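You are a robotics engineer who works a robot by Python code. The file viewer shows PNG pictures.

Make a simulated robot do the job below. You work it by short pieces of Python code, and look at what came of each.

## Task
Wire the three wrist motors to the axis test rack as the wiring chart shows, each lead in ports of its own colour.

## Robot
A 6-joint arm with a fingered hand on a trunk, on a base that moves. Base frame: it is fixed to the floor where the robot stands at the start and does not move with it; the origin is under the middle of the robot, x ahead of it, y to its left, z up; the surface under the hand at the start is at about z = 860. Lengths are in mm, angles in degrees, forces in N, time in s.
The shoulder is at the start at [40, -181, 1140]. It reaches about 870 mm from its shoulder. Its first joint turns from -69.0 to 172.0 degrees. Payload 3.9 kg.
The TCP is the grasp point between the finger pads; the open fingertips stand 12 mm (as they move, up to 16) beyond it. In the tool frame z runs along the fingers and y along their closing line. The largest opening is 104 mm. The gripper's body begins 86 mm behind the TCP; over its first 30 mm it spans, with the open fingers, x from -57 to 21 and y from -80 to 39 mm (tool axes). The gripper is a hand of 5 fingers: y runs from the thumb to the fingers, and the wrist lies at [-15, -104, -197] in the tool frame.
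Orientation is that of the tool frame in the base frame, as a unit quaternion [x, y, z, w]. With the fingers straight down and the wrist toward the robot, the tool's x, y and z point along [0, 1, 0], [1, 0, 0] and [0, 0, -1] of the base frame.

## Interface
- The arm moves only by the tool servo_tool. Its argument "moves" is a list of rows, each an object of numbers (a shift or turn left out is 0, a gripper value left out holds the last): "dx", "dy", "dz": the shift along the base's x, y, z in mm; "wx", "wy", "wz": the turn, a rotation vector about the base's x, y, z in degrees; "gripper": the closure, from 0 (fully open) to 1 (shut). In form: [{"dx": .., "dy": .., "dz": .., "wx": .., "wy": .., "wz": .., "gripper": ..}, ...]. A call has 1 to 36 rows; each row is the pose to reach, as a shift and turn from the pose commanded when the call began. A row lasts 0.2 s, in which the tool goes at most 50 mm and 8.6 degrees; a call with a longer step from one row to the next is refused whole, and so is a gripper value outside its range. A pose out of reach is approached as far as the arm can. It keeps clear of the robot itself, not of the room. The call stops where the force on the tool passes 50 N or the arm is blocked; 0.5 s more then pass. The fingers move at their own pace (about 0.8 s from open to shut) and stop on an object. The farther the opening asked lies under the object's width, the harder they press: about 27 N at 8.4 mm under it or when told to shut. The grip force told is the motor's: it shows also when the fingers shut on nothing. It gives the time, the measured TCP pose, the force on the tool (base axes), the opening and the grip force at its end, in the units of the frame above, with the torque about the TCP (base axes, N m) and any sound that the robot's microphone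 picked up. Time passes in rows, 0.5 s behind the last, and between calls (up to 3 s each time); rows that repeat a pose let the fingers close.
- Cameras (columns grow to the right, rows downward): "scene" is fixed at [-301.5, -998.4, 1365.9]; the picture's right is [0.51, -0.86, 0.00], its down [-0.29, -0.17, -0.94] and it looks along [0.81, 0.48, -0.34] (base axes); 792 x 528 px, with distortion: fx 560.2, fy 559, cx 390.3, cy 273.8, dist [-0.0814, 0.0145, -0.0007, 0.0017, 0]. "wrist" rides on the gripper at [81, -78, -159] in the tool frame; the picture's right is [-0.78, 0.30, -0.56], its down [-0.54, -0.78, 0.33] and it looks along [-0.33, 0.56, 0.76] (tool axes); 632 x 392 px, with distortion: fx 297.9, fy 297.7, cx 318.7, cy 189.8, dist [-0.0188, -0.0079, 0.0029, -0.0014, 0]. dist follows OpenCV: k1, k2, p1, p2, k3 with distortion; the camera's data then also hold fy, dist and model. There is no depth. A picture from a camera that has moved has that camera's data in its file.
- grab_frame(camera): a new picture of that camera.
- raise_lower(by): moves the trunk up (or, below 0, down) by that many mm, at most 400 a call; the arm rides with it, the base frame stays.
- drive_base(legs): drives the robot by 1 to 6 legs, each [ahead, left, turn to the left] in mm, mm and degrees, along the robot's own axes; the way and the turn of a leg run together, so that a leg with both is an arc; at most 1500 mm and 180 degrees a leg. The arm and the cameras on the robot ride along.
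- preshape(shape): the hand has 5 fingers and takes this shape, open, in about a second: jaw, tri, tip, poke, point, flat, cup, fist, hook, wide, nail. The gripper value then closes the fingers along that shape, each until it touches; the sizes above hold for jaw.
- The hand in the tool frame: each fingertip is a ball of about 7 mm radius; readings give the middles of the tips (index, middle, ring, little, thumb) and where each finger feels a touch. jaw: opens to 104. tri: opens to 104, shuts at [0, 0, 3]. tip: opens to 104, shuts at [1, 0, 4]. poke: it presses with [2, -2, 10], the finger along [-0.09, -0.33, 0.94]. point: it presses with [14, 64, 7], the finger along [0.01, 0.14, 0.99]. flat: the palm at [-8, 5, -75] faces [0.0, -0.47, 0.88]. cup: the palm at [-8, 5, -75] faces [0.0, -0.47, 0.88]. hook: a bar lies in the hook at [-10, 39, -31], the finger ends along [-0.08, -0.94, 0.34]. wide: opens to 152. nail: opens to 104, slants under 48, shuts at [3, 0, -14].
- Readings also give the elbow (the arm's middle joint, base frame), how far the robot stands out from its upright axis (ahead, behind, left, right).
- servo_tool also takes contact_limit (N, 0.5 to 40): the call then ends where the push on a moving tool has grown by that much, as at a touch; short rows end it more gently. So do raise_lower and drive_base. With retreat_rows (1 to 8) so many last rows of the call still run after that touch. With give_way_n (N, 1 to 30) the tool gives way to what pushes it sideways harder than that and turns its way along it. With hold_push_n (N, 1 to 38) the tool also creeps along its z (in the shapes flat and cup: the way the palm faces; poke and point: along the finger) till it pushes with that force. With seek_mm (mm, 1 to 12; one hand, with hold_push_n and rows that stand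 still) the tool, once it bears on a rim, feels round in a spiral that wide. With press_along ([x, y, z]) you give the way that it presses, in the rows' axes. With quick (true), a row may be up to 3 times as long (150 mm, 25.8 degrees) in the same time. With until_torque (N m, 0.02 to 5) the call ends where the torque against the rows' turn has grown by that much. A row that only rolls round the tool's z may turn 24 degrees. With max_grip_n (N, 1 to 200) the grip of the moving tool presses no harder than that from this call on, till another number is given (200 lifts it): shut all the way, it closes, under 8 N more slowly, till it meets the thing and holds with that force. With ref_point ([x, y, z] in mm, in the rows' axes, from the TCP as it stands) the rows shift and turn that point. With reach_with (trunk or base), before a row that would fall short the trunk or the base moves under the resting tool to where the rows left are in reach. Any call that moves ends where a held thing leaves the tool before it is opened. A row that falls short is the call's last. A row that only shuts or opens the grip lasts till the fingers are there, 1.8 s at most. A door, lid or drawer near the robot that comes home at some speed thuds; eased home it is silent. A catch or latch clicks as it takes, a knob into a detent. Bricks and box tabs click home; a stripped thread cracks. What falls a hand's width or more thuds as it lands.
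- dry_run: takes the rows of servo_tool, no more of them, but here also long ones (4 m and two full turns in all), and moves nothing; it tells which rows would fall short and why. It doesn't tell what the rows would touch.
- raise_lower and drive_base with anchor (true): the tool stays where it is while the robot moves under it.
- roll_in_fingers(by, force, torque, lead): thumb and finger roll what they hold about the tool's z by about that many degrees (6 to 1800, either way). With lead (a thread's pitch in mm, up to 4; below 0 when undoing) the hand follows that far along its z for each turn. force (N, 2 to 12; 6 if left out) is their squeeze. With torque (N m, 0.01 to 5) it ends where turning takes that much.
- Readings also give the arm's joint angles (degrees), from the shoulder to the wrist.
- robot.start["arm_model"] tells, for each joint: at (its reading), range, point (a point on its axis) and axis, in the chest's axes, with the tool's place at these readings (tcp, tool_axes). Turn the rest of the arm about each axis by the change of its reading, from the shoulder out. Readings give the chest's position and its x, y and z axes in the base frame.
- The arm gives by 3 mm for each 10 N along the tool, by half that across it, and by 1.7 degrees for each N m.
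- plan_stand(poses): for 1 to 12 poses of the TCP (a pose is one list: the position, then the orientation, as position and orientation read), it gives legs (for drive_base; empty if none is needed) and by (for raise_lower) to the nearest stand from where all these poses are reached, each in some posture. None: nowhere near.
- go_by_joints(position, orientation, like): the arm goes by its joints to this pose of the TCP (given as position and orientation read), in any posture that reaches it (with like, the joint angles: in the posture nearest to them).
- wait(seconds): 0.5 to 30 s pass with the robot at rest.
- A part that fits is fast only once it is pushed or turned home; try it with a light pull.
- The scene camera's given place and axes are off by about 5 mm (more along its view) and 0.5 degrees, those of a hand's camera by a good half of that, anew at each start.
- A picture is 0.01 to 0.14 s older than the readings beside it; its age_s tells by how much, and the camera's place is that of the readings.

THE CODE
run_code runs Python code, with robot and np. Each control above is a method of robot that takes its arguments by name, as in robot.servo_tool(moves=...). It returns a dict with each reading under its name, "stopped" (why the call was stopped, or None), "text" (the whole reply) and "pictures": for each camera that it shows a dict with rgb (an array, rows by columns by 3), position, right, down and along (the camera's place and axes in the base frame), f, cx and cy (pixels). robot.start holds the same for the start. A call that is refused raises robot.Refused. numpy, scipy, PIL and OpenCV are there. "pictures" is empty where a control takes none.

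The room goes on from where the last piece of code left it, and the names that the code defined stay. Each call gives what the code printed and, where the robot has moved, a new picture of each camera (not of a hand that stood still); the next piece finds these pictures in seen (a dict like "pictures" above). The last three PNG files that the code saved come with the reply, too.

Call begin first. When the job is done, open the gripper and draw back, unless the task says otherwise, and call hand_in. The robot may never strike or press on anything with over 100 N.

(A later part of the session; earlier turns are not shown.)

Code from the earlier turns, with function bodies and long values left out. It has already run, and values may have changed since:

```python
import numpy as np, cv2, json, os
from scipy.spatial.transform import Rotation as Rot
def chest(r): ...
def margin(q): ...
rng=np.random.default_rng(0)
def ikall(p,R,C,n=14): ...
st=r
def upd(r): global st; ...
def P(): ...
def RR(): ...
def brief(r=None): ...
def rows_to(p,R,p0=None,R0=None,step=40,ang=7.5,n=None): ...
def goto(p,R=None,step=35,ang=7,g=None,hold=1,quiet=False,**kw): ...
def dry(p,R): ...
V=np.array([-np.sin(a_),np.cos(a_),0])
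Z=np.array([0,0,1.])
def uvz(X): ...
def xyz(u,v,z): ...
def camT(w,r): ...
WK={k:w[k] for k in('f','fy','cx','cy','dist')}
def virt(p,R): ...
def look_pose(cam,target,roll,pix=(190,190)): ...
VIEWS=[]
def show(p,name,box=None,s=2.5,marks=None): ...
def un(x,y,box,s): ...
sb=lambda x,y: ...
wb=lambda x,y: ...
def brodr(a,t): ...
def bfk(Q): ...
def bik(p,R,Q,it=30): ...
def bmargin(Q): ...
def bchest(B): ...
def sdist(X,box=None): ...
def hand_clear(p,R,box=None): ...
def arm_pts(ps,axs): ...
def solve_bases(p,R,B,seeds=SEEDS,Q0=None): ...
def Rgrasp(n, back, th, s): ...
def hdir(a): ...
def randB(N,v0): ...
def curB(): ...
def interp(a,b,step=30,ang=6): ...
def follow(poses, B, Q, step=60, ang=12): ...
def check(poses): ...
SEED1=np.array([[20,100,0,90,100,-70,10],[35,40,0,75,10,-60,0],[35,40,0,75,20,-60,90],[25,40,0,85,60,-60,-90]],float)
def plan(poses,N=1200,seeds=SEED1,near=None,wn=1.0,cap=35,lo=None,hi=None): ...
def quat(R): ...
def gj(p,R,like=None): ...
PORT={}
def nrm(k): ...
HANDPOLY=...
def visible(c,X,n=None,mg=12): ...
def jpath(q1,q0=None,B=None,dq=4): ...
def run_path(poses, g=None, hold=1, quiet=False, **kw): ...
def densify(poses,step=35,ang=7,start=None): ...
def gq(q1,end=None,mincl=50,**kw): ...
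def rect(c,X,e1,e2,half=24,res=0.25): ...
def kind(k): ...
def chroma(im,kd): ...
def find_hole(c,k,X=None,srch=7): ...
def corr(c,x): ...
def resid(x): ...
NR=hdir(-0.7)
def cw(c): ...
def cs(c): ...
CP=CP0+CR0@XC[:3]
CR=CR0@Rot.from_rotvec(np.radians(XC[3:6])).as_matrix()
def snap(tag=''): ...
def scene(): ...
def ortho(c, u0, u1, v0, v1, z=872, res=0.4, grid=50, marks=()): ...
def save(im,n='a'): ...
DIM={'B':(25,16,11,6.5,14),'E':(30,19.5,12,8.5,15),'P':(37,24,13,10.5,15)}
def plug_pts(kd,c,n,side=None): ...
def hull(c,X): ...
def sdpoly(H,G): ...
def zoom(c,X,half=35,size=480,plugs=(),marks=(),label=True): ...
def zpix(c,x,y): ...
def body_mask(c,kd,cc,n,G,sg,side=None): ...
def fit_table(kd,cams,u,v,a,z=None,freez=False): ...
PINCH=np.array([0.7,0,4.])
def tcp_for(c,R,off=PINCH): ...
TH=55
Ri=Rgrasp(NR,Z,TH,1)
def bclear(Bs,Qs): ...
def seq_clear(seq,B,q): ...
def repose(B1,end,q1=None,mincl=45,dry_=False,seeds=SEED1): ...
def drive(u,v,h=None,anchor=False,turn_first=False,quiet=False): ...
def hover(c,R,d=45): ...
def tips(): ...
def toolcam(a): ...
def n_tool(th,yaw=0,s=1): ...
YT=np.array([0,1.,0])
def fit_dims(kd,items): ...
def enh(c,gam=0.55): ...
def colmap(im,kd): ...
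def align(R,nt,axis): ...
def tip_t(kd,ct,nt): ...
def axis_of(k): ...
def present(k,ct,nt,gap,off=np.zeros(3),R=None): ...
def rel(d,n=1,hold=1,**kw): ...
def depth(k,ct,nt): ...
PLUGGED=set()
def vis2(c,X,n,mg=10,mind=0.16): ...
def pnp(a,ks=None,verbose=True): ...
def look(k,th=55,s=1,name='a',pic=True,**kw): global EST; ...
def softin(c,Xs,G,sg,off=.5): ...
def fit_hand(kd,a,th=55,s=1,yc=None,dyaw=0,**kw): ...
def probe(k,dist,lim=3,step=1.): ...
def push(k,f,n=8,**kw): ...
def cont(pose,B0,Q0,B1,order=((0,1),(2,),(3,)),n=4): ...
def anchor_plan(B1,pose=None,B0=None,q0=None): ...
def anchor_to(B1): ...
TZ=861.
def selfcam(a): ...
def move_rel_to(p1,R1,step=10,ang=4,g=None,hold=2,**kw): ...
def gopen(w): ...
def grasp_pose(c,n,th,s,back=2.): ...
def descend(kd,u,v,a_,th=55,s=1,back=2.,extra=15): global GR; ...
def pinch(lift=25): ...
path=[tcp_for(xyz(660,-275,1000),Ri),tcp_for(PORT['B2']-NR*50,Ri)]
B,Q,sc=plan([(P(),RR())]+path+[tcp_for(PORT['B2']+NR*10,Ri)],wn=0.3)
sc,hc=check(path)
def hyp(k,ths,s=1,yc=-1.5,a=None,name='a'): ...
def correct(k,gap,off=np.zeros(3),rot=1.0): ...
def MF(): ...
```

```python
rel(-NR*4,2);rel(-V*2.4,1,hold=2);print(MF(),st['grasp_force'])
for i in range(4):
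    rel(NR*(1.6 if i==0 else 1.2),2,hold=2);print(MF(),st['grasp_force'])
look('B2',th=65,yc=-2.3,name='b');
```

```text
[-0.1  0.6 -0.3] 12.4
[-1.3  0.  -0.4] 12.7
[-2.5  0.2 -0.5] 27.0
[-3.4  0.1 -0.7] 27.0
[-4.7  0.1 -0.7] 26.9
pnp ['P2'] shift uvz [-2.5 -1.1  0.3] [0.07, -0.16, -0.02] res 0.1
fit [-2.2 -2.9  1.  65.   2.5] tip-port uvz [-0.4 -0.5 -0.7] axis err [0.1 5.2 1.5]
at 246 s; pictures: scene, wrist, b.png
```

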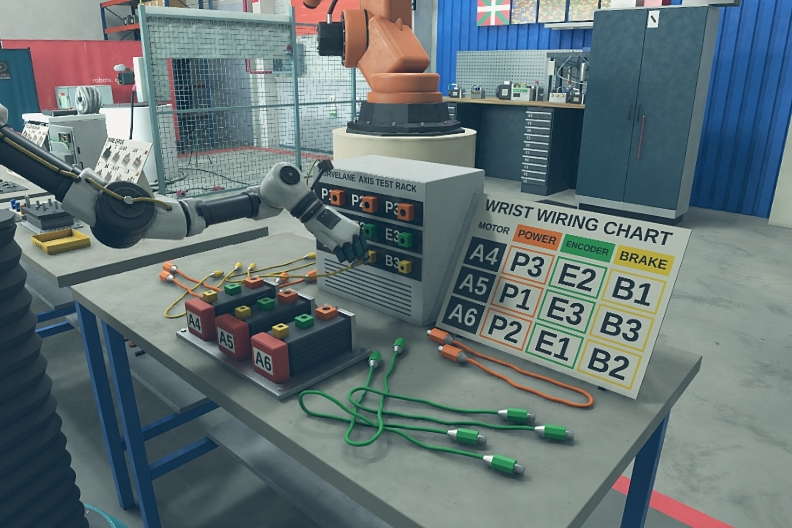

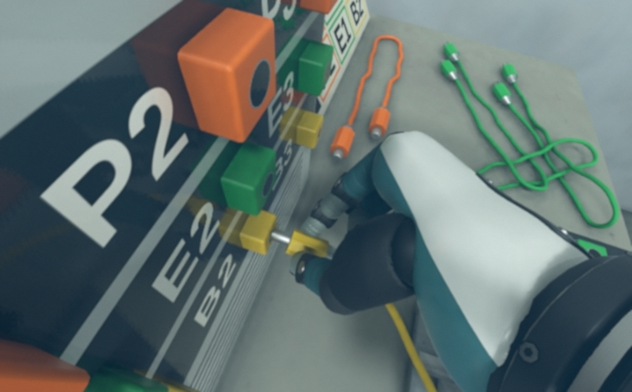

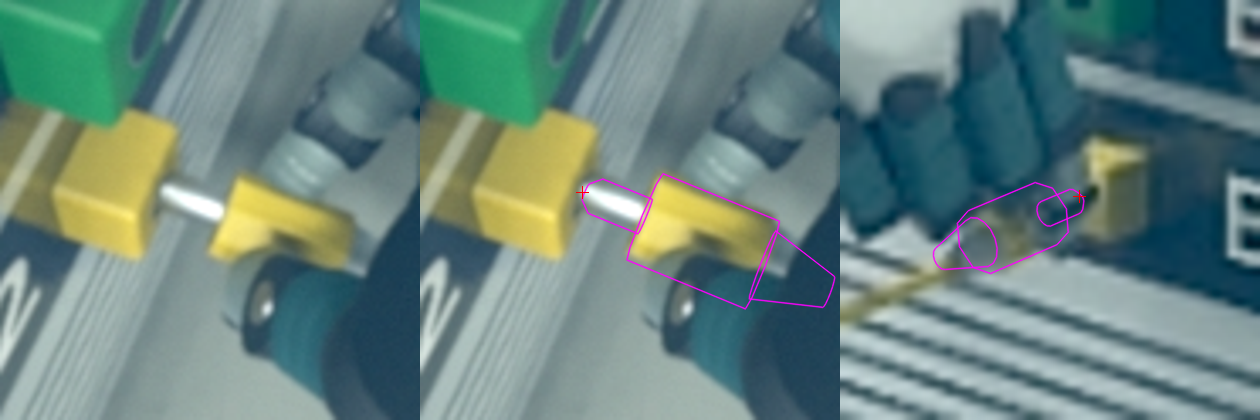

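```python
rel(-NR*7,3,hold=1)
def peck(k,offs,d=5.,thr=0.9):
    ax=axis_of(k);cur=np.zeros(3)
    for o in offs:
        o=np.array(o,float);s=o-cur;cur=o
        rows=[s,s,s+ax*d*.5,s+ax*d,s+ax*d,s+ax*d,s+ax*d]
        upd(robot.servo_tool(moves=[dict(dx=float(x[0]),dy=float(x[1]),dz=float(x[2])) for x in rows]));F=np.array(st['mean force']);print('off',uvz(o),'F',uvz(F),st['grasp_force'])
        if -F@ax<thr: return True
        rel(-ax*d,2,hold=0)
    rel(-cur,1);return False
L1=Z+0.42*V
ok=peck('B2',[-2*L1,2*L1,-4*L1,4*L1])
look('B2',th=65,yc=-2.3,name='b');
```

```text
off [-0.  -0.8 -2. ] F [-1.1  0.  -0.7] 11.9
off [0.  0.8 2. ] F [-2.6  0.2 -0.5] 25.0
off [-0.  -1.7 -4. ] F [-2.9  0.4 -0.2] 26.6
off [0.  1.7 4. ] F [-2.3 -0.  -0.3] 12.4
pnp ['E2', 'P2'] shift uvz [-0.9  0.   1.3] [0.21, -0.81, 0.01] res 0.5
fit [-0.2 -4.   1.  65.   7.2] tip-port uvz [-2.3 -2.2 -0.2] axis err [0.1 5.8 6.1]
at 259 s; pictures: scene, wrist, b.png
```

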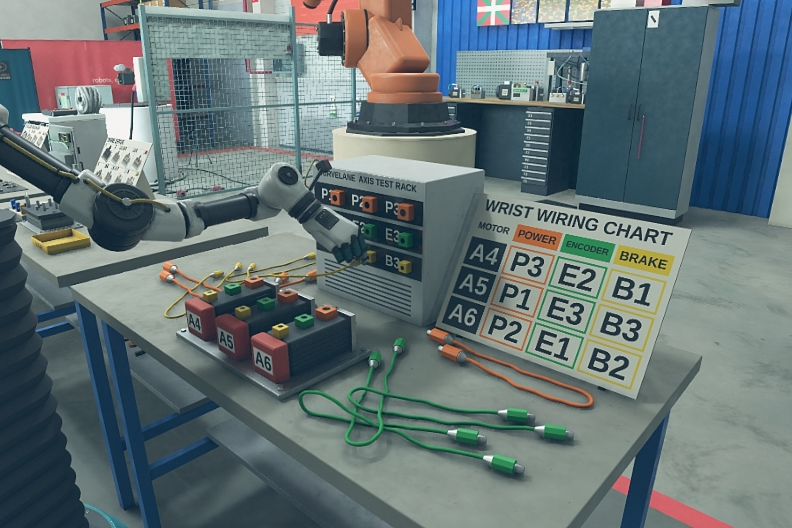

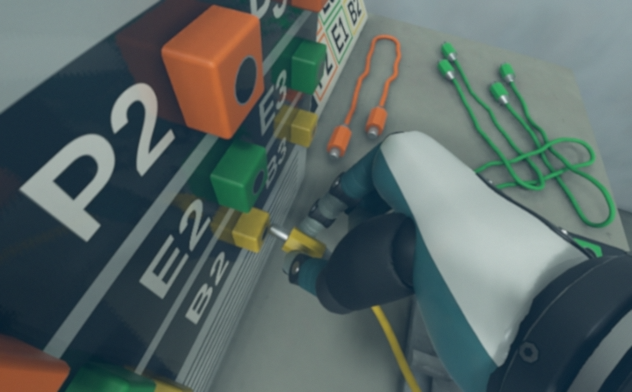

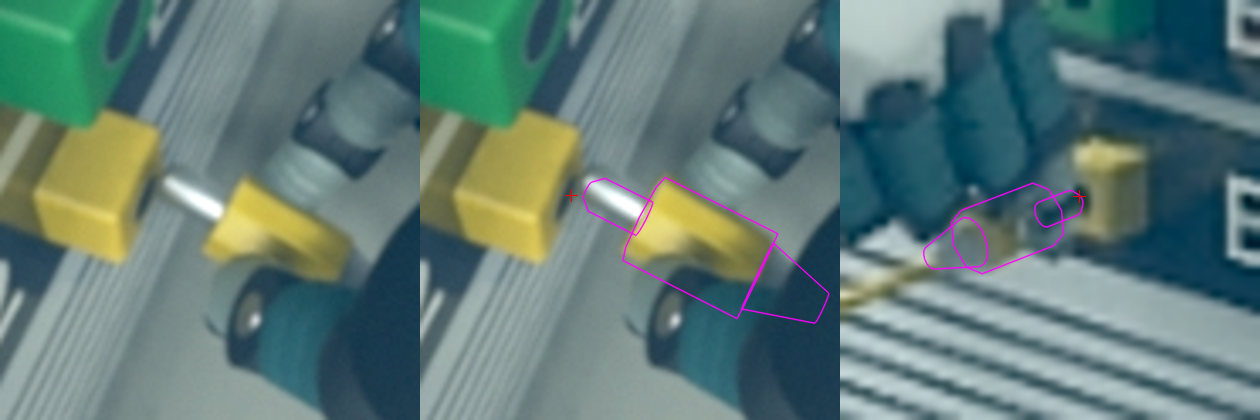

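```python
o0=-2.4*L1+0.5*V
ok=peck('B2',[o0,o0+1.4*V,o0-1.6*L1,o0-1.4*V,o0-1.6*L1+1.4*V,o0-3.2*L1],thr=1.6)
print(ok)
if ok:
    for i in range(3): rel(NR*1.3,2,hold=2);print(MF(),st['grasp_force'])
look('B2',th=65,yc=-2.3,name='b');
```

```text
off [-0.  -0.5 -2.4] F [-1.3  0.6 -0.8] 12.3
True
[-1.  -0.5 -0. ] 12.2
[-2.6 -1.  -0.7] 24.3
[-2.9 -0.4 -0.4] 26.8
pnp ['P2'] shift uvz [-0.9 -0.6  0.2] [0.05, -0.11, -0.01] res 0.1
fit [-2.5 -4.9  1.  65.   1.9] tip-port uvz [ 2.4 -1.2 -3. ] axis err [0.1 5.2 0.8]
at 264 s; pictures: scene, wrist, b.png
```

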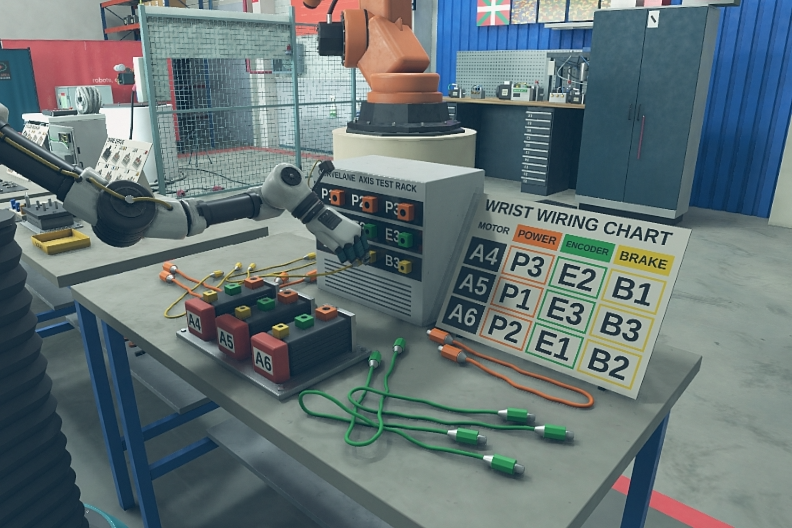

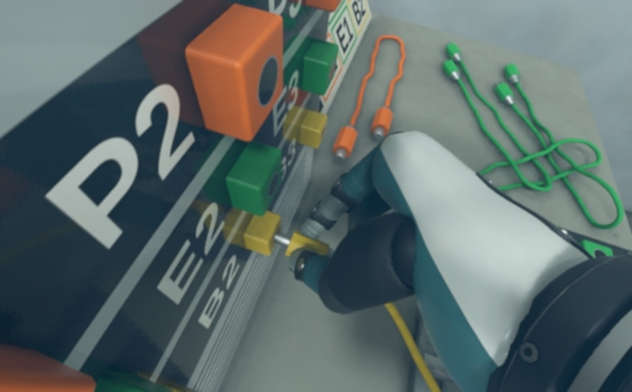

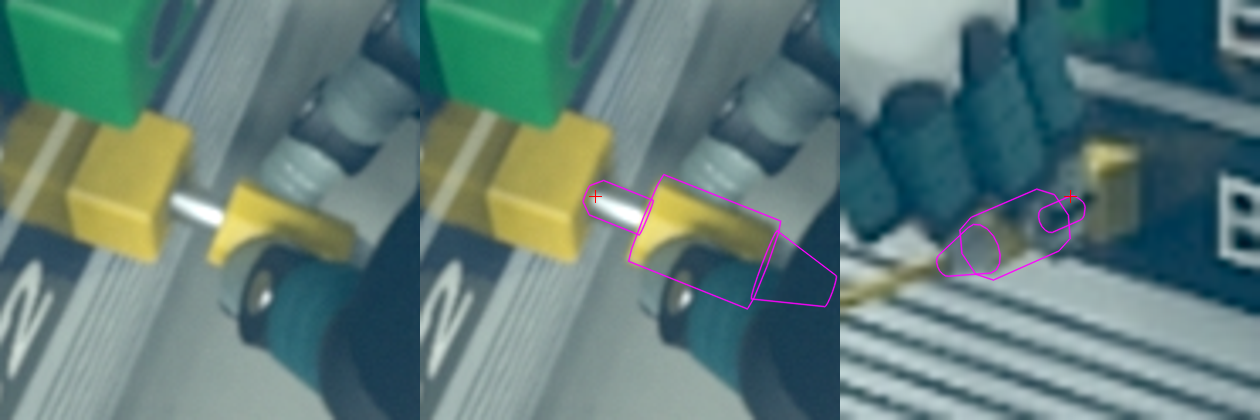

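```python
def body_off(k):
    p,R,ct,nt=EST;ax=axis_of(k);d=p+R@ct-PORT[k];return d-ax*(d@ax)
def sounds(): return [l for l in st['text'].split('\n') if any(w in l.lower() for w in('sound','click','hear','thud','microph'))]
def press(k,n=8,step=1.5,fmax=12,gain=0.35):
    ax=axis_of(k);p0=P();lat=np.zeros(3)
    for i in range(n):
        rel(ax*step+gain*lat,2,hold=2);F=np.array(st['mean force']);lat=F-ax*(F@ax);lat=lat*np.clip(1-0.4/np.linalg.norm(lat),0,1)
        print(i,'adv',round((P()-p0)@ax,1),'F',uvz(F),st['grasp_force'],sounds())
        if -F@ax>fmax or sounds():break
o=body_off('B2');print(uvz(o))
rel(-o+NR*1.5,4,hold=2);print(MF())
press('B2',7,fmax=10)
look('B2',th=61,yc=-2.3,name='b');print(uvz(body_off('B2')))
```

```text
[-0.  -0.8 -5.2]
[-4.4 -1.  -2.7]
0 adv 1.3 F [-4.8 -1.2 -2.8] 27.1 []
1 adv 4.2 F [-4.5 -1.  -2.4] 26.9 []
2 adv 4.8 F [-5.7 -0.6 -1.6] 27.0 []
3 adv 4.5 F [-7.3 -0.4 -0.9] 26.7 []
4 adv 5.0 F [-9.2  0.8 -1.5] 27.2 []
5 adv 5.5 F [-11.8   0.9  -0.3] 27.3 []
pnp ['P2'] shift uvz [-1.3 -1.8  1.6] [0.13, -0.15, -0.01] res 0.1
fit [-4.  -5.1  1.  61.   3.5] tip-port uvz [ 7.  -3.4 -2. ] axis err [0.  0.9 2.6]
[-0.  -2.2 -2.4]
at 271 s; pictures: scene, wrist, b.png
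```

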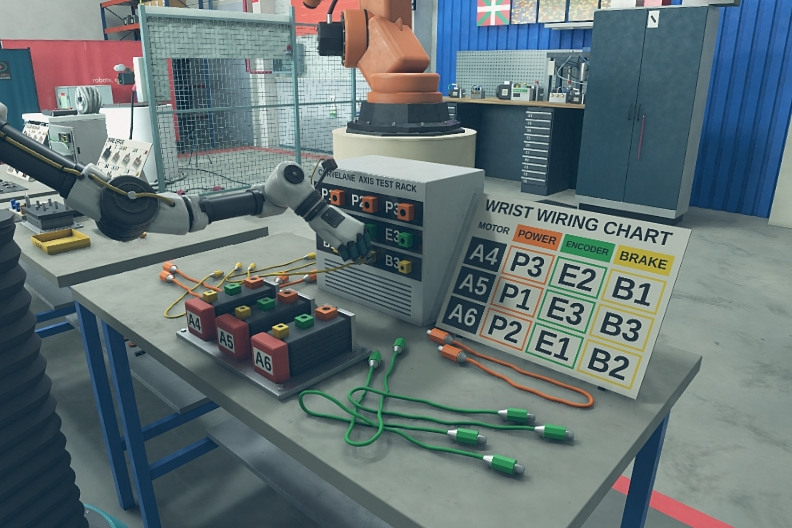

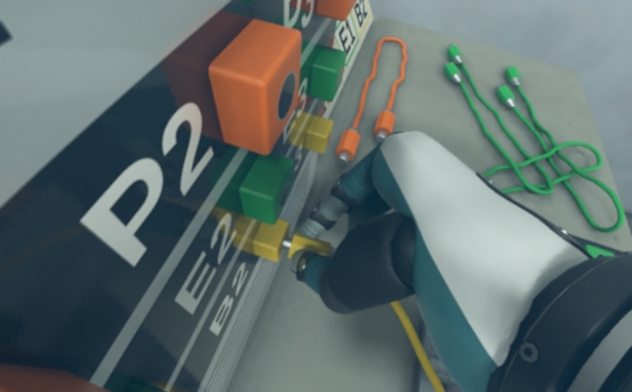

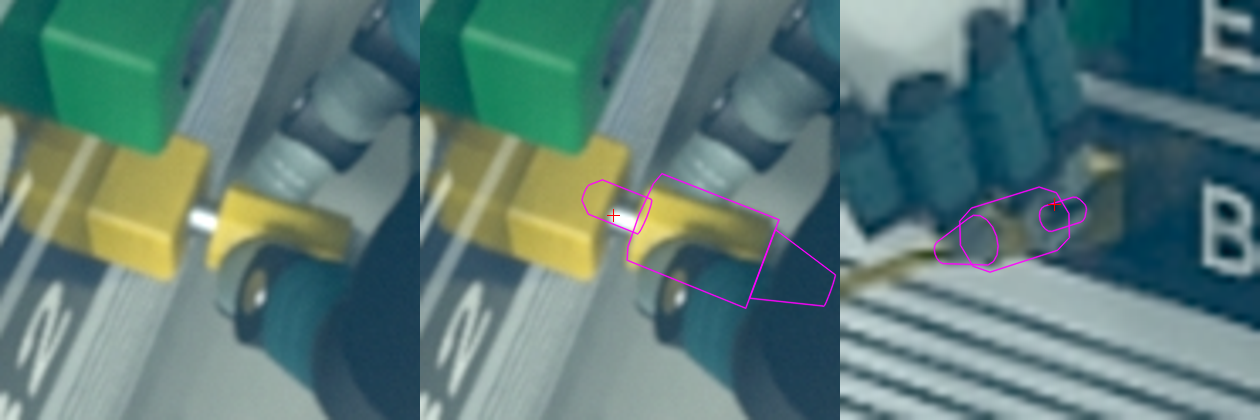

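```python
tl=[]
def gapview(k,size=300):
    a=snap();return zoom(enh(toolcam(a),.8),PINCH+n_tool(60)*14,22,size)
tl.append(gapview('B2'))
for d in(2*V,2.2*Z,1.5*V+1.5*Z):
    rel(d,2,hold=2);print(MF(),uvz(P()),sounds());tl.append(gapview('B2'))
save(np.hstack(tl))
```

```text
[-11.5  -0.6  -0.6] [ 711.7 -236.3  991.5] []
[-11.   -1.8  -2.5] [ 712.7 -236.4  993.4] []
[-10.9  -3.1  -4. ] [ 712.3 -235.5  994.2] []
at 274 s; pictures: scene, wrist, a.png
```

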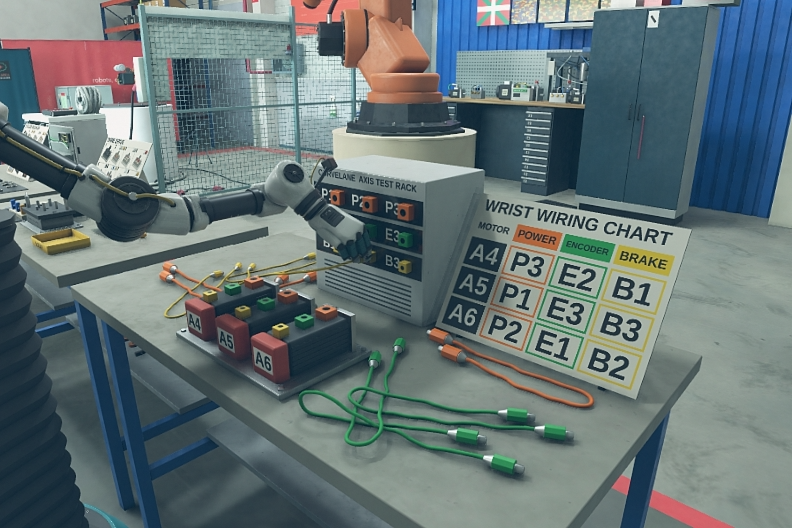

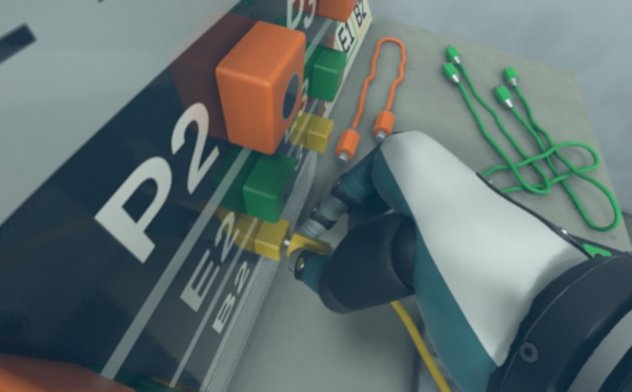

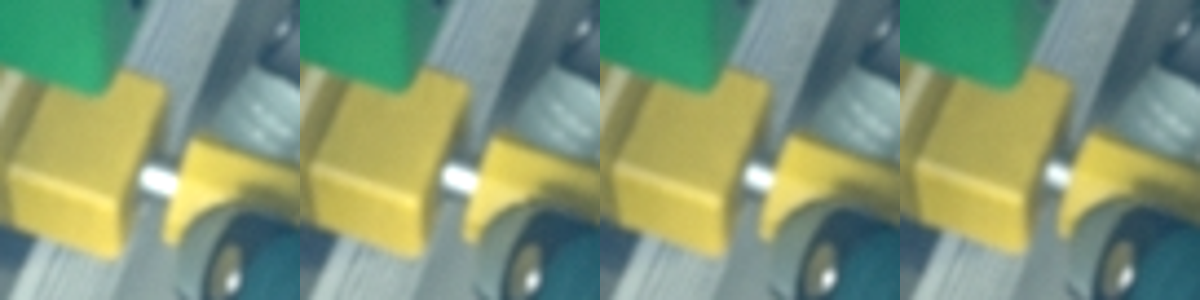

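```python
tl=[gapview('B2')]
for d in(-2*V-2.3*Z,1.5*NR,1.5*NR,1.5*NR):
    rel(d,2,hold=2);print(MF(),uvz(P()),sounds());tl.append(gapview('B2'))
save(np.hstack(tl))
```

```text
[-11.6  -1.5  -2.7] [ 712.4 -235.9  993.7] []
[-12.2   0.1  -2. ] [ 712.7 -236.7  992.5] []
[-9.8 -0.3 -2. ] [ 715.6 -235.9  991.6] ['heard: snap']
[-11.2  -1.   -1.9] [ 717.7 -237.6  992.7] []
at 277 s; pictures: scene, wrist, a.png
```

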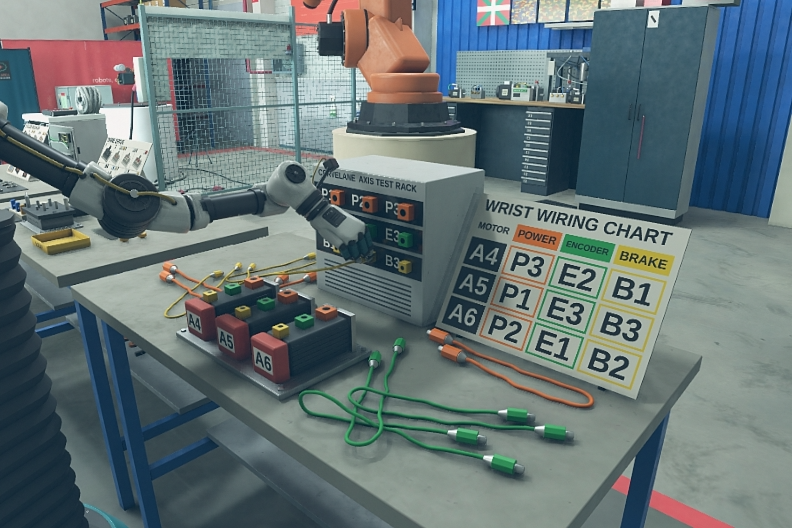

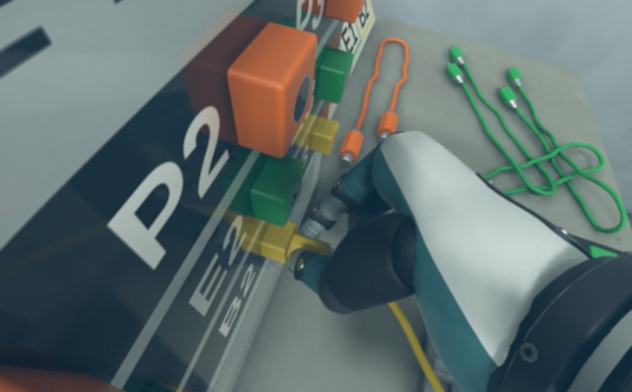

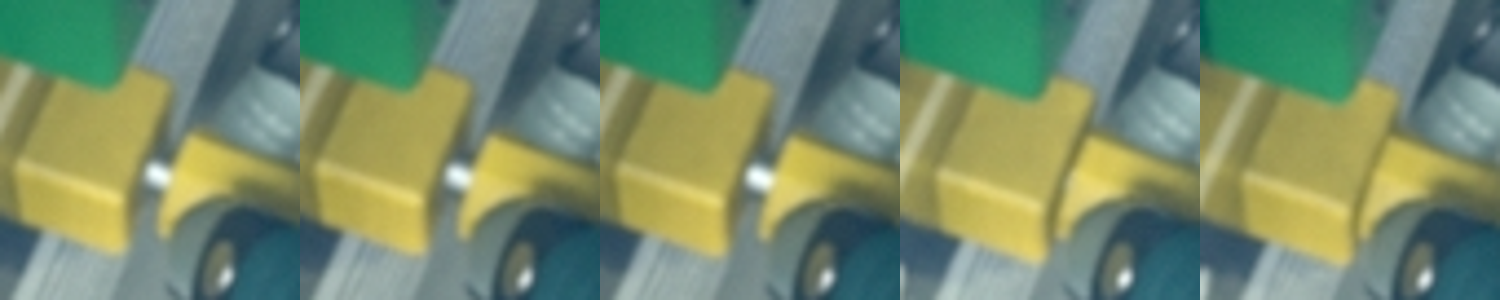

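```python
def finish(k,pull=3.5,out=60):
    ax=axis_of(k);W=DIM[kind(k)][1]
    for i in range(14):
        F=np.array(st.get('mean force',st['force']));fa=F@ax
        if fa>pull-0.8:break
        rel(-ax*float(np.clip((pull-fa)*0.4,0.8,3.5))+0.3*(F-ax*fa),2,hold=2)
    print('pull',MF(),sounds());t0=gapview(k)
    rel(ax*1.5,1,hold=0)
    upd(robot.servo_tool(moves=[{'gripper':gopen(w)} for w in(W-4,W+2,W+8,W+14,W+18,W+18)]));print(MF(),sounds())
    t1=gapview(k);PLUGGED.add(k)
    rel(-RR()[:,2]*25-ax*4,4,hold=0,contact_limit=6);rel(-RR()[:,2]*(out-25),4,hold=2);brief()
    a=snap();save(np.hstack([t0,t1,zoom(enh(a,.8),PORT[k]-ax*15,45,300),zoom(enh(scene(),.8),PORT[k]-ax*15,60,300)]))
finish('B2')
```

```text
pull [ 3.4 -2.1 -0.7] []
[ 0.2 -0.2 -0.3] []
p [620.2, -362.2, 1043.7] F [-0.12, 0.02, 0.31] T [0.01, 0.04, 0.01] w 34.3 gf 0.0 q [18.0, 51.1, 0.0, 73.4, 6.5, -76.1, 109.5]
at 287 s; pictures: scene, wrist, a.png
```

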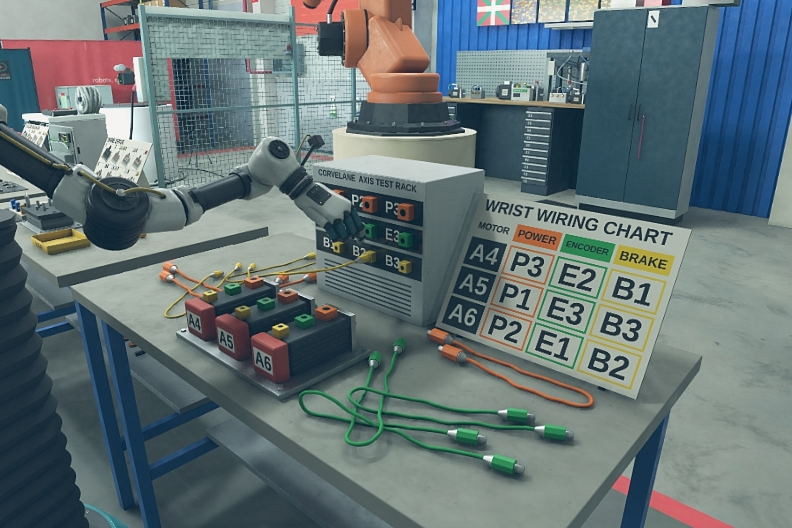

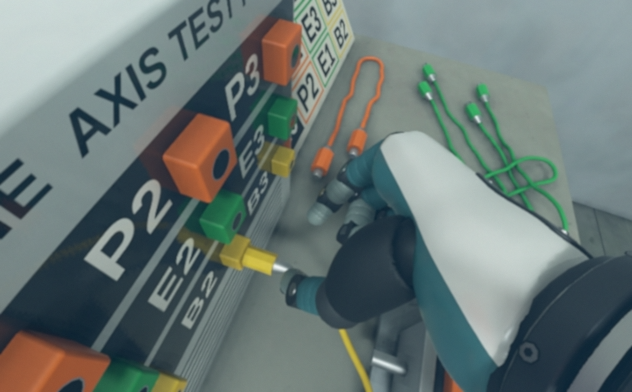

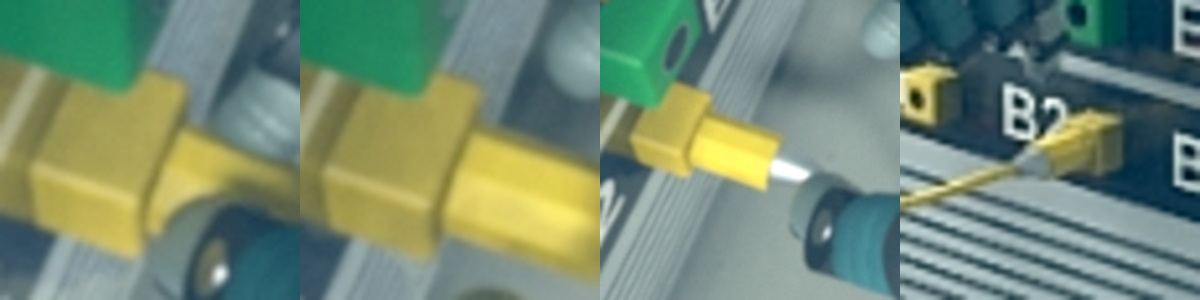

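```python
FREE=np.zeros((392,632),np.uint8);FREE[6:-6,6:-6]=1;cv2.fillPoly(FREE,[HANDPOLY],0);FREE=cv2.erode(FREE,np.ones((11,11),np.uint8))
def survey_plan(u0,u1,v0,v1,z=868,N=30000,zmin=1080):
    pts=np.array([xyz(u,v,z) for u in np.linspace(u0,u1,4) for v in np.linspace(v0,v1,4)])
    q=np.array(st['joint angles']);b=curB();best=None
    mu=np.r_[b,q];sg=np.array([30,250,15,0,25,20,0,25,35,25,50.]);mu0=mu.copy()
    for it in range(4):
        X=mu+rng.normal(size=(N//4,11))*sg;X[:,:4]=np.clip(X[:,:4],[-250,-800,-30,-60],[15,900,90,200]);X[:,3]=b[3]
        X=X[(bmargin(X[:,4:])>12)&(X[:,9]<-20)]
        cp,cR=bchest(X[:,:4]);t,R,_,_=bfk(X[:,4:]);t=np.einsum('nij,nj->ni',cR,t)+cp;R=cR@R
        cpos=t+R@CP;Xc=np.einsum('nkj,nji->nki',pts[None]-cpos[:,None],R@CR);zz=np.maximum(Xc[...,2],1)
        px=np.clip(Xc[...,0]/zz*WK['f']+WK['cx'],0,631).astype(int);py=np.clip(Xc[...,1]/zz*WK['f']+WK['cy'],0,391).astype(int)
        vis=(FREE[py,px]>0)&(Xc[...,2]>50);D=np.linalg.norm(pts[None]-cpos[:,None],axis=2);cosv=(cpos[:,None,2]-z)/D
        ob=vis.mean(1)*3000-(D/np.sqrt(np.maximum(cosv,.05))).mean(1)-8*np.maximum(0,zmin-t[:,2])-0.1*np.abs(X[:,1]-b[1])-0.3*np.abs(X[:,2]-b[2])-0.1*np.abs(X[:,4:]-q).sum(1)-.1*np.abs(X[:,0]-b[0])
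        top=np.argsort(-ob)[:60]
        for i in top[:25]:
            if (best is None or ob[i]>best[0]) and bclear(X[i:i+1,:4],X[i:i+1,4:])>90: best=(ob[i],X[i],t[i],R[i],vis[i].mean());break
        mu=best[1] if best else X[top].mean(0);sg=sg*0.55
    print('survey',best[1],uvz(best[2]),best[4]);return best[1][:4],(best[2],best[3]),best[1][4:]
def survey(u0,u1,v0,v1,res=.6,name='a',z=868,**kw):
    B,e,q=survey_plan(u0,u1,v0,v1,**kw);repose(B,e,q)
    a=snap('sv');save(ortho(a,u0-30,u1+30,v0-30,v1+30,z=z,res=res),name);return a
SV=survey(420,930,-20,360)
```

```text
survey [ -1.4 255.   14.2 197.9  28.   51.9   0.   94.   64.5 -93.7  51.4] [ 579.4  -36.4 1113.6] 1.0
repose clear 21 ['J', 'D', 'H']
Traceback (most recent call last):
  File "code67", line 23, in <module>
    SV=survey(420,930,-20,360)
  File "code67", line 21, in survey
    B,e,q=survey_plan(u0,u1,v0,v1,**kw);repose(B,e,q)
                                        ~~~~~~^^^^^^^
  File "code25", line 34, in repose
    print('repose clear',round(best[0]),[k for k,v in best[2]]);assert best[0]>mincl
                                                                       ^^^^^^^^^^^^^
AssertionError
at 287 s; pictures: none, as the robot has not moved
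```

```python
def away(d,step=20):
    sc,hc=check([(P()+d,RR())]);assert sc>3
    goto(P()+d,step=step,quiet=True)
away(-NR*70+60*Z)
SV=survey(420,930,-20,360)
```

```text
path score -99.0 endq [0. 0. 0. 0. 0. 0. 0.] hand clear [52.  4.]
Traceback (most recent call last):
  File "code68", line 5, in <module>
    away(-NR*70+60*Z)
    ~~~~^^^^^^^^^^^^^
  File "code68", line 3, in away
    sc,hc=check([(P()+d,RR())]);assert sc>3
                                       ^^^^
AssertionError
at 287 s; pictures: none, as the robot has not moved
```

```python
def backoff(d=90):
    b=curB();B1=b.copy();B1[0]-=d;q=np.array(st['joint angles'],float)
    c0=bclear(b[None],q[None]);c=seq_clear([('D',B1[:2])],b,q);print('backoff clear',round(c0),round(c));assert c>min(c0-3,40)
    drive(B1[0],B1[1],quiet=True)
backoff()
SV=survey(420,930,-20,360)
```

```text
backoff clear 24 24
survey [-58.8 448.1  19.7 196.9  -8.6 113.9   0.  105.3  85.5 -57.   71.3] [ 541.8  118.5 1224.6] 1.0
repose clear 79 ['J', 'D']
  q err 0.5
p [553.5, 11.5, 1224.7] F [-0.1, -0.07, -0.26] T [0.01, 0.01, 0.0] w 34.3 gf 0.0 q [-7.3, 113.8, 0.0, 106.8, 84.7, -58.6, 72.6] 
base [-61.8 450.3  19.9 195.9]
at 297 s; pictures: scene, wrist, a.png
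```

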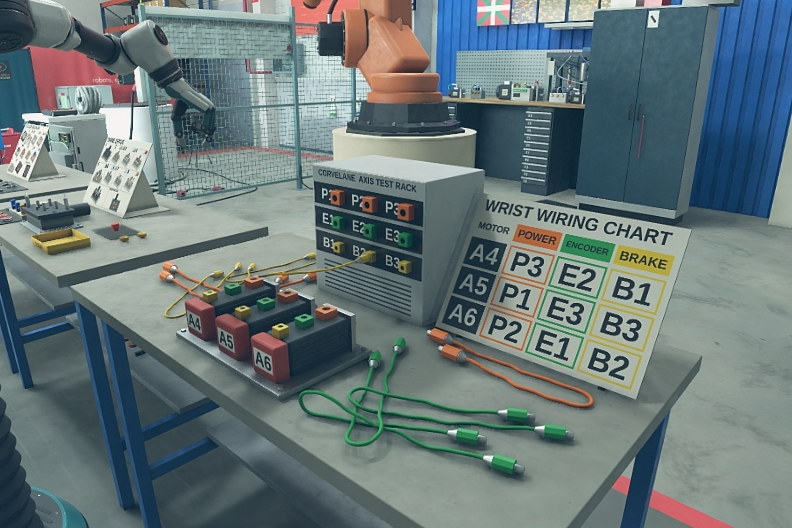

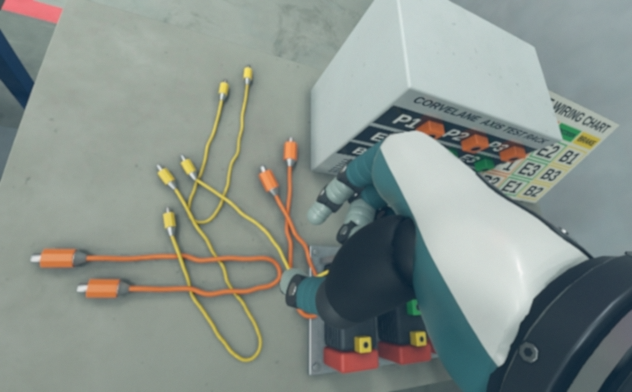

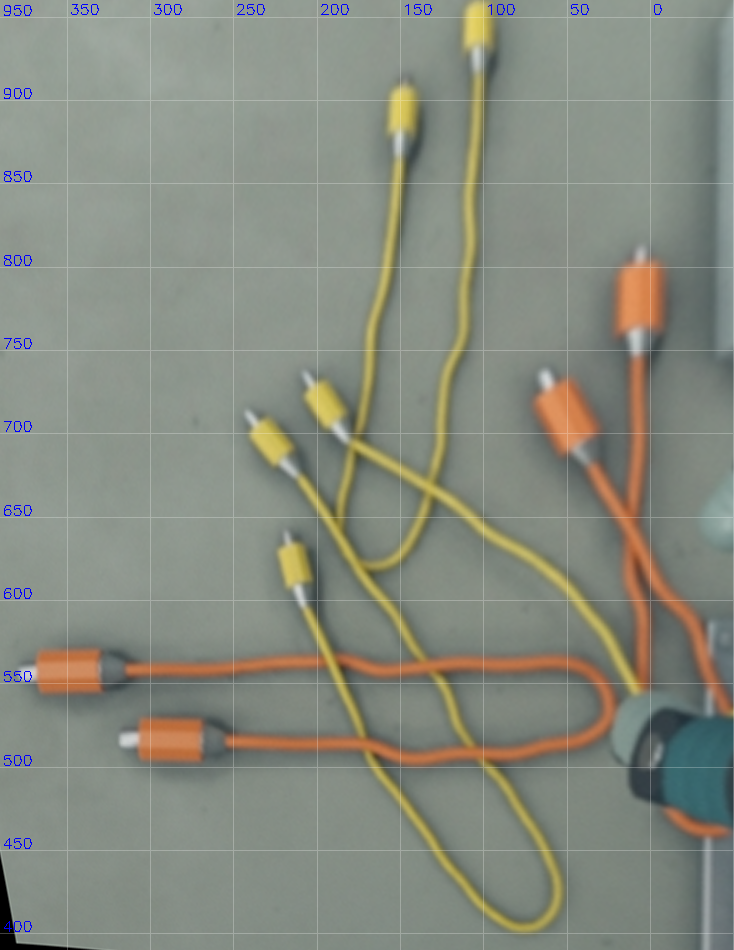

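```python
SV=survey(440,720,-200,120,res=.45)
```

```text
survey [-89.5 367.8  33.1 195.9 -16.   95.6   0.   89.1  80.1 -56.9 -21.9] [ 581.7   18.6 1086. ] 1.0
repose clear 127 ['D', 'H', 'J']
  q err 0.7
p [573.1, -92.3, 1085.2] F [0.01, 0.31, 0.29] T [-0.01, 0.02, 0.01] w 34.3 gf 0.1 q [-4.9, 86.3, 0.0, 91.5, 71.1, -68.2, -22.7] 
base [-85.7 366.2  33.  194.5]
at 307 s; pictures: scene, wrist, a.png
```

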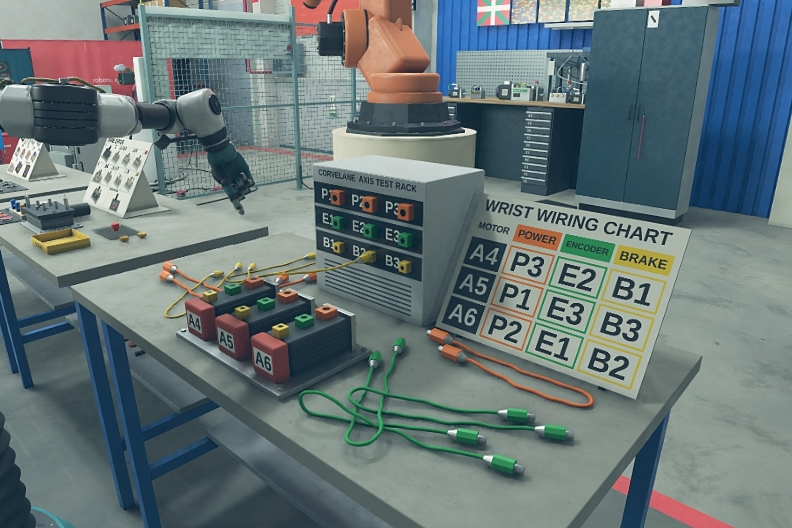

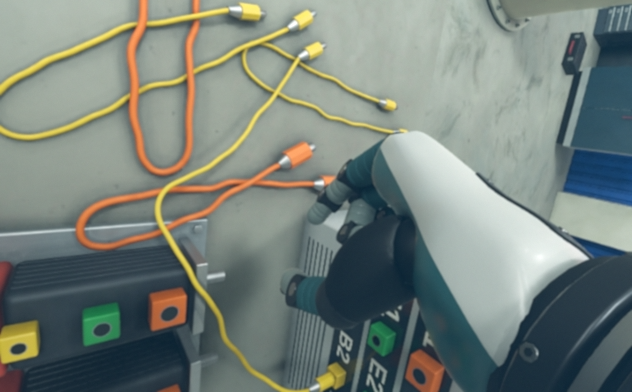

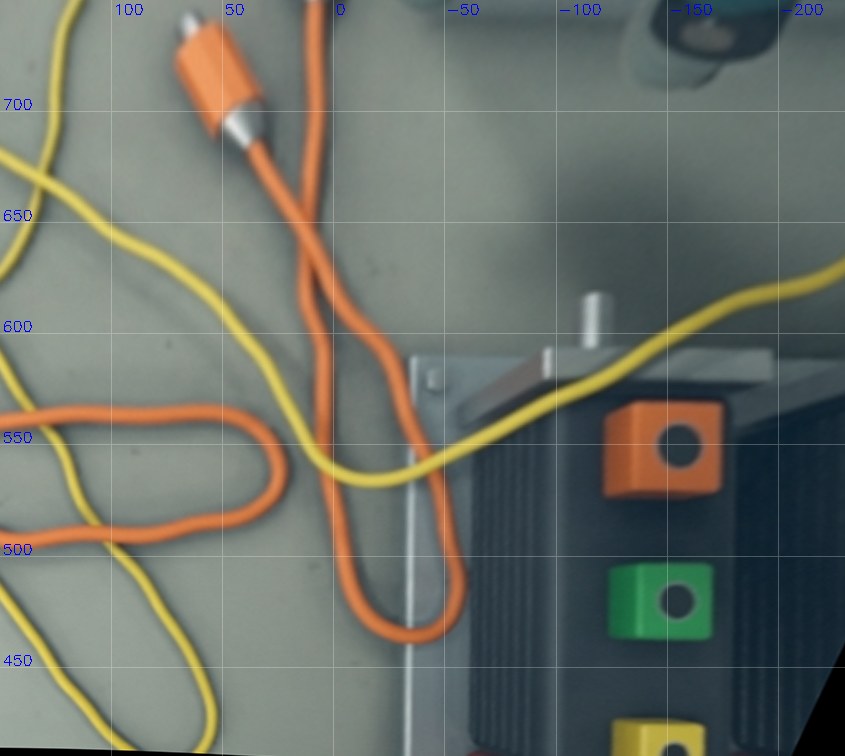

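```python
def gp(u,v,z,az,th=55,s=1): return tcp_for(xyz(u,v,z),Rgrasp(hdir(az),Z,th,s))
def approach(kd,u,v,az,rest=(),th=55,s=1,seeds=SEED1,wn=0.2,**kw):
    zc=TZ+DIM[kd][1]/2;R=Rgrasp(hdir(az),Z,th,s);c=xyz(u,v,zc)
    pre=tcp_for(c+150*Z,R);ps=[pre,hover(c,R),tcp_for(c,R),tcp_for(c+60*Z,R)]+list(rest)
    print('hand clear',np.round(hand_clear(*ps[2])))
    B,Q,sc=plan(ps,wn=wn,seeds=seeds,**kw);return B,Q,sc,pre,ps[1]
def go_hover(kd,A):
    B,Q,sc,pre,hv=A;assert sc>10
    repose(B,pre,Q);sc,hc=check([hv]);assert sc>5
    goto(*hv,g=gopen(DIM[kd][1]+26),step=20,hold=2,quiet=True)
rest=[gp(600,350,990,80),gp(720,360,1000,55),gp(850,380,980,30),gp(920,385,875,20)]
A=approach('P',557,346,91,rest)
A2=approach('P',557,346,91,rest[:2])
```

```text
hand clear [16. 12.]
stand [-68.  272.5  37.4 -10.6] score -20.1 q0 [ 36.5  44.4   0.  125.   42.1 -95.8  72.8] q1 [ 30.2  37.    0.  121.   29.5 -90.5  70.6]
hand clear [16. 12.]
stand [-138.   386.2   35.   156.7] score 44.8 q0 [ 13.   49.7   0.   99.2  48.3 -59.   53.9] q1 [ 49.2  23.5   0.   47.8  -0.5 -51.7  70.9]
at 307 s; pictures: none, as the robot has not moved
```

```python
go_hover('P',A2);descend('P',557,346,91)
```

```text
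repose clear 133 ['J', 'D', 'H', 'T']
  q err 0.8
p [612.4, 228.2, 1026.4] F [-0.19, 0.15, -0.19] T [0.0, 0.0, 0.0] w 34.3 gf 0.1 q [13.1, 49.1, 0.0, 100.0, 46.7, -60.1, 54.8] 
base [-140.7  383.5   35.1  157.2]
path score 45.2 endq [  6.5  41.4   0.   91.5  43.9 -47.7  46.4] hand clear [57. 12.]
plug [555.5 345.8  91.5 873.1]
plug [556.1 345.2  91.6 873.1]
at 322 s; pictures: scene, wrist, a.png
```

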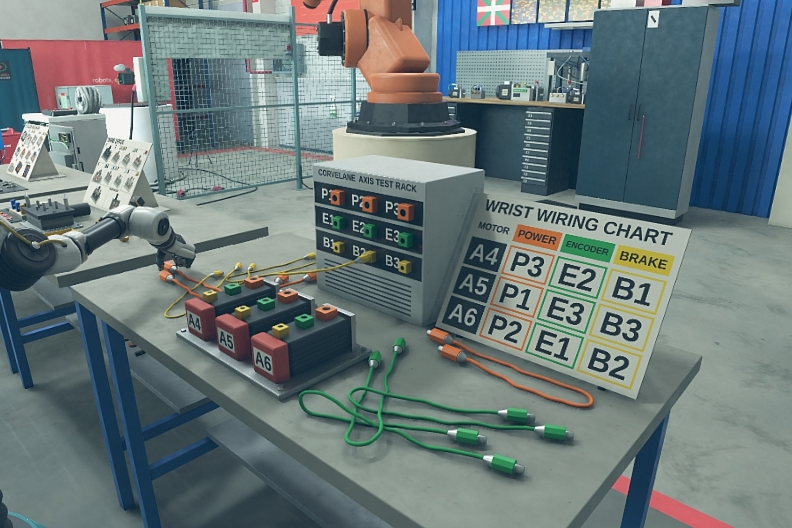

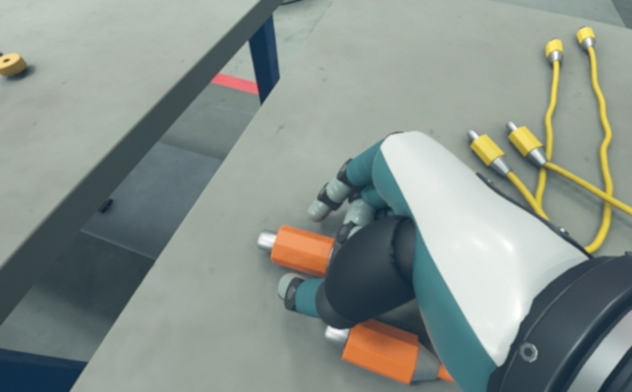

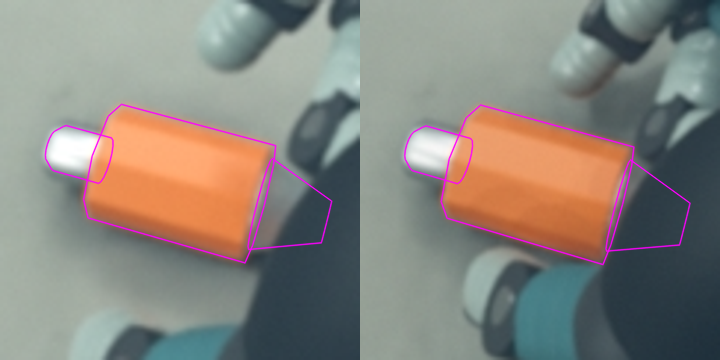

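```python
DIM['P']=(36.5,24.3,13,12,15)
pinch()
assert st['grip_width']>12
sc,hc=check(rest[:2]);assert sc>8
run_path(densify(rest[:2],10,3),hold=2)
save(show(scene(),None,(130,180,350,330),4),'b')
```

```text
touch z [870.5 870.6] [] [-0.1, -0.1, -0.2]
4 21.9 4.5 875.5 | 8 21.9 7.9 875.5 | 14 20.8 14.0 875.5 | 200 18.9 27.0 875.5 | 
p [612.4, 224.1, 899.8] F [0.15, 0.0, 0.02] T [0.01, -0.04, -0.01] w 18.7 gf 26.9 q [11.2, 38.4, 0.0, 85.3, 44.9, -49.0, 40.3] 
   > touch: [[-0.3, 14.0, 3.5], -, -, -, [-0.8, -9.3, 2.2]]
in hand [ 1.   1.   1.  55.1  0.8]
path score 43.9 endq [ 50.2  23.3   0.   45.9  -1.  -50.8  70.9] hand clear [53. 12.]
p [776.1, 211.4, 1002.7] F [0.04, -0.62, -0.42] T [0.02, 0.0, 0.02] w 18.7 gf 27.1 q [48.9, 23.2, 0.0, 48.7, -1.5, -52.4, 71.7] 
   > touch: [[0.4, 14.5, 3.8], -, -, -, [1.3, -9.9, 2.0]]
at 337 s; pictures: scene, wrist, a.png, b.png
```

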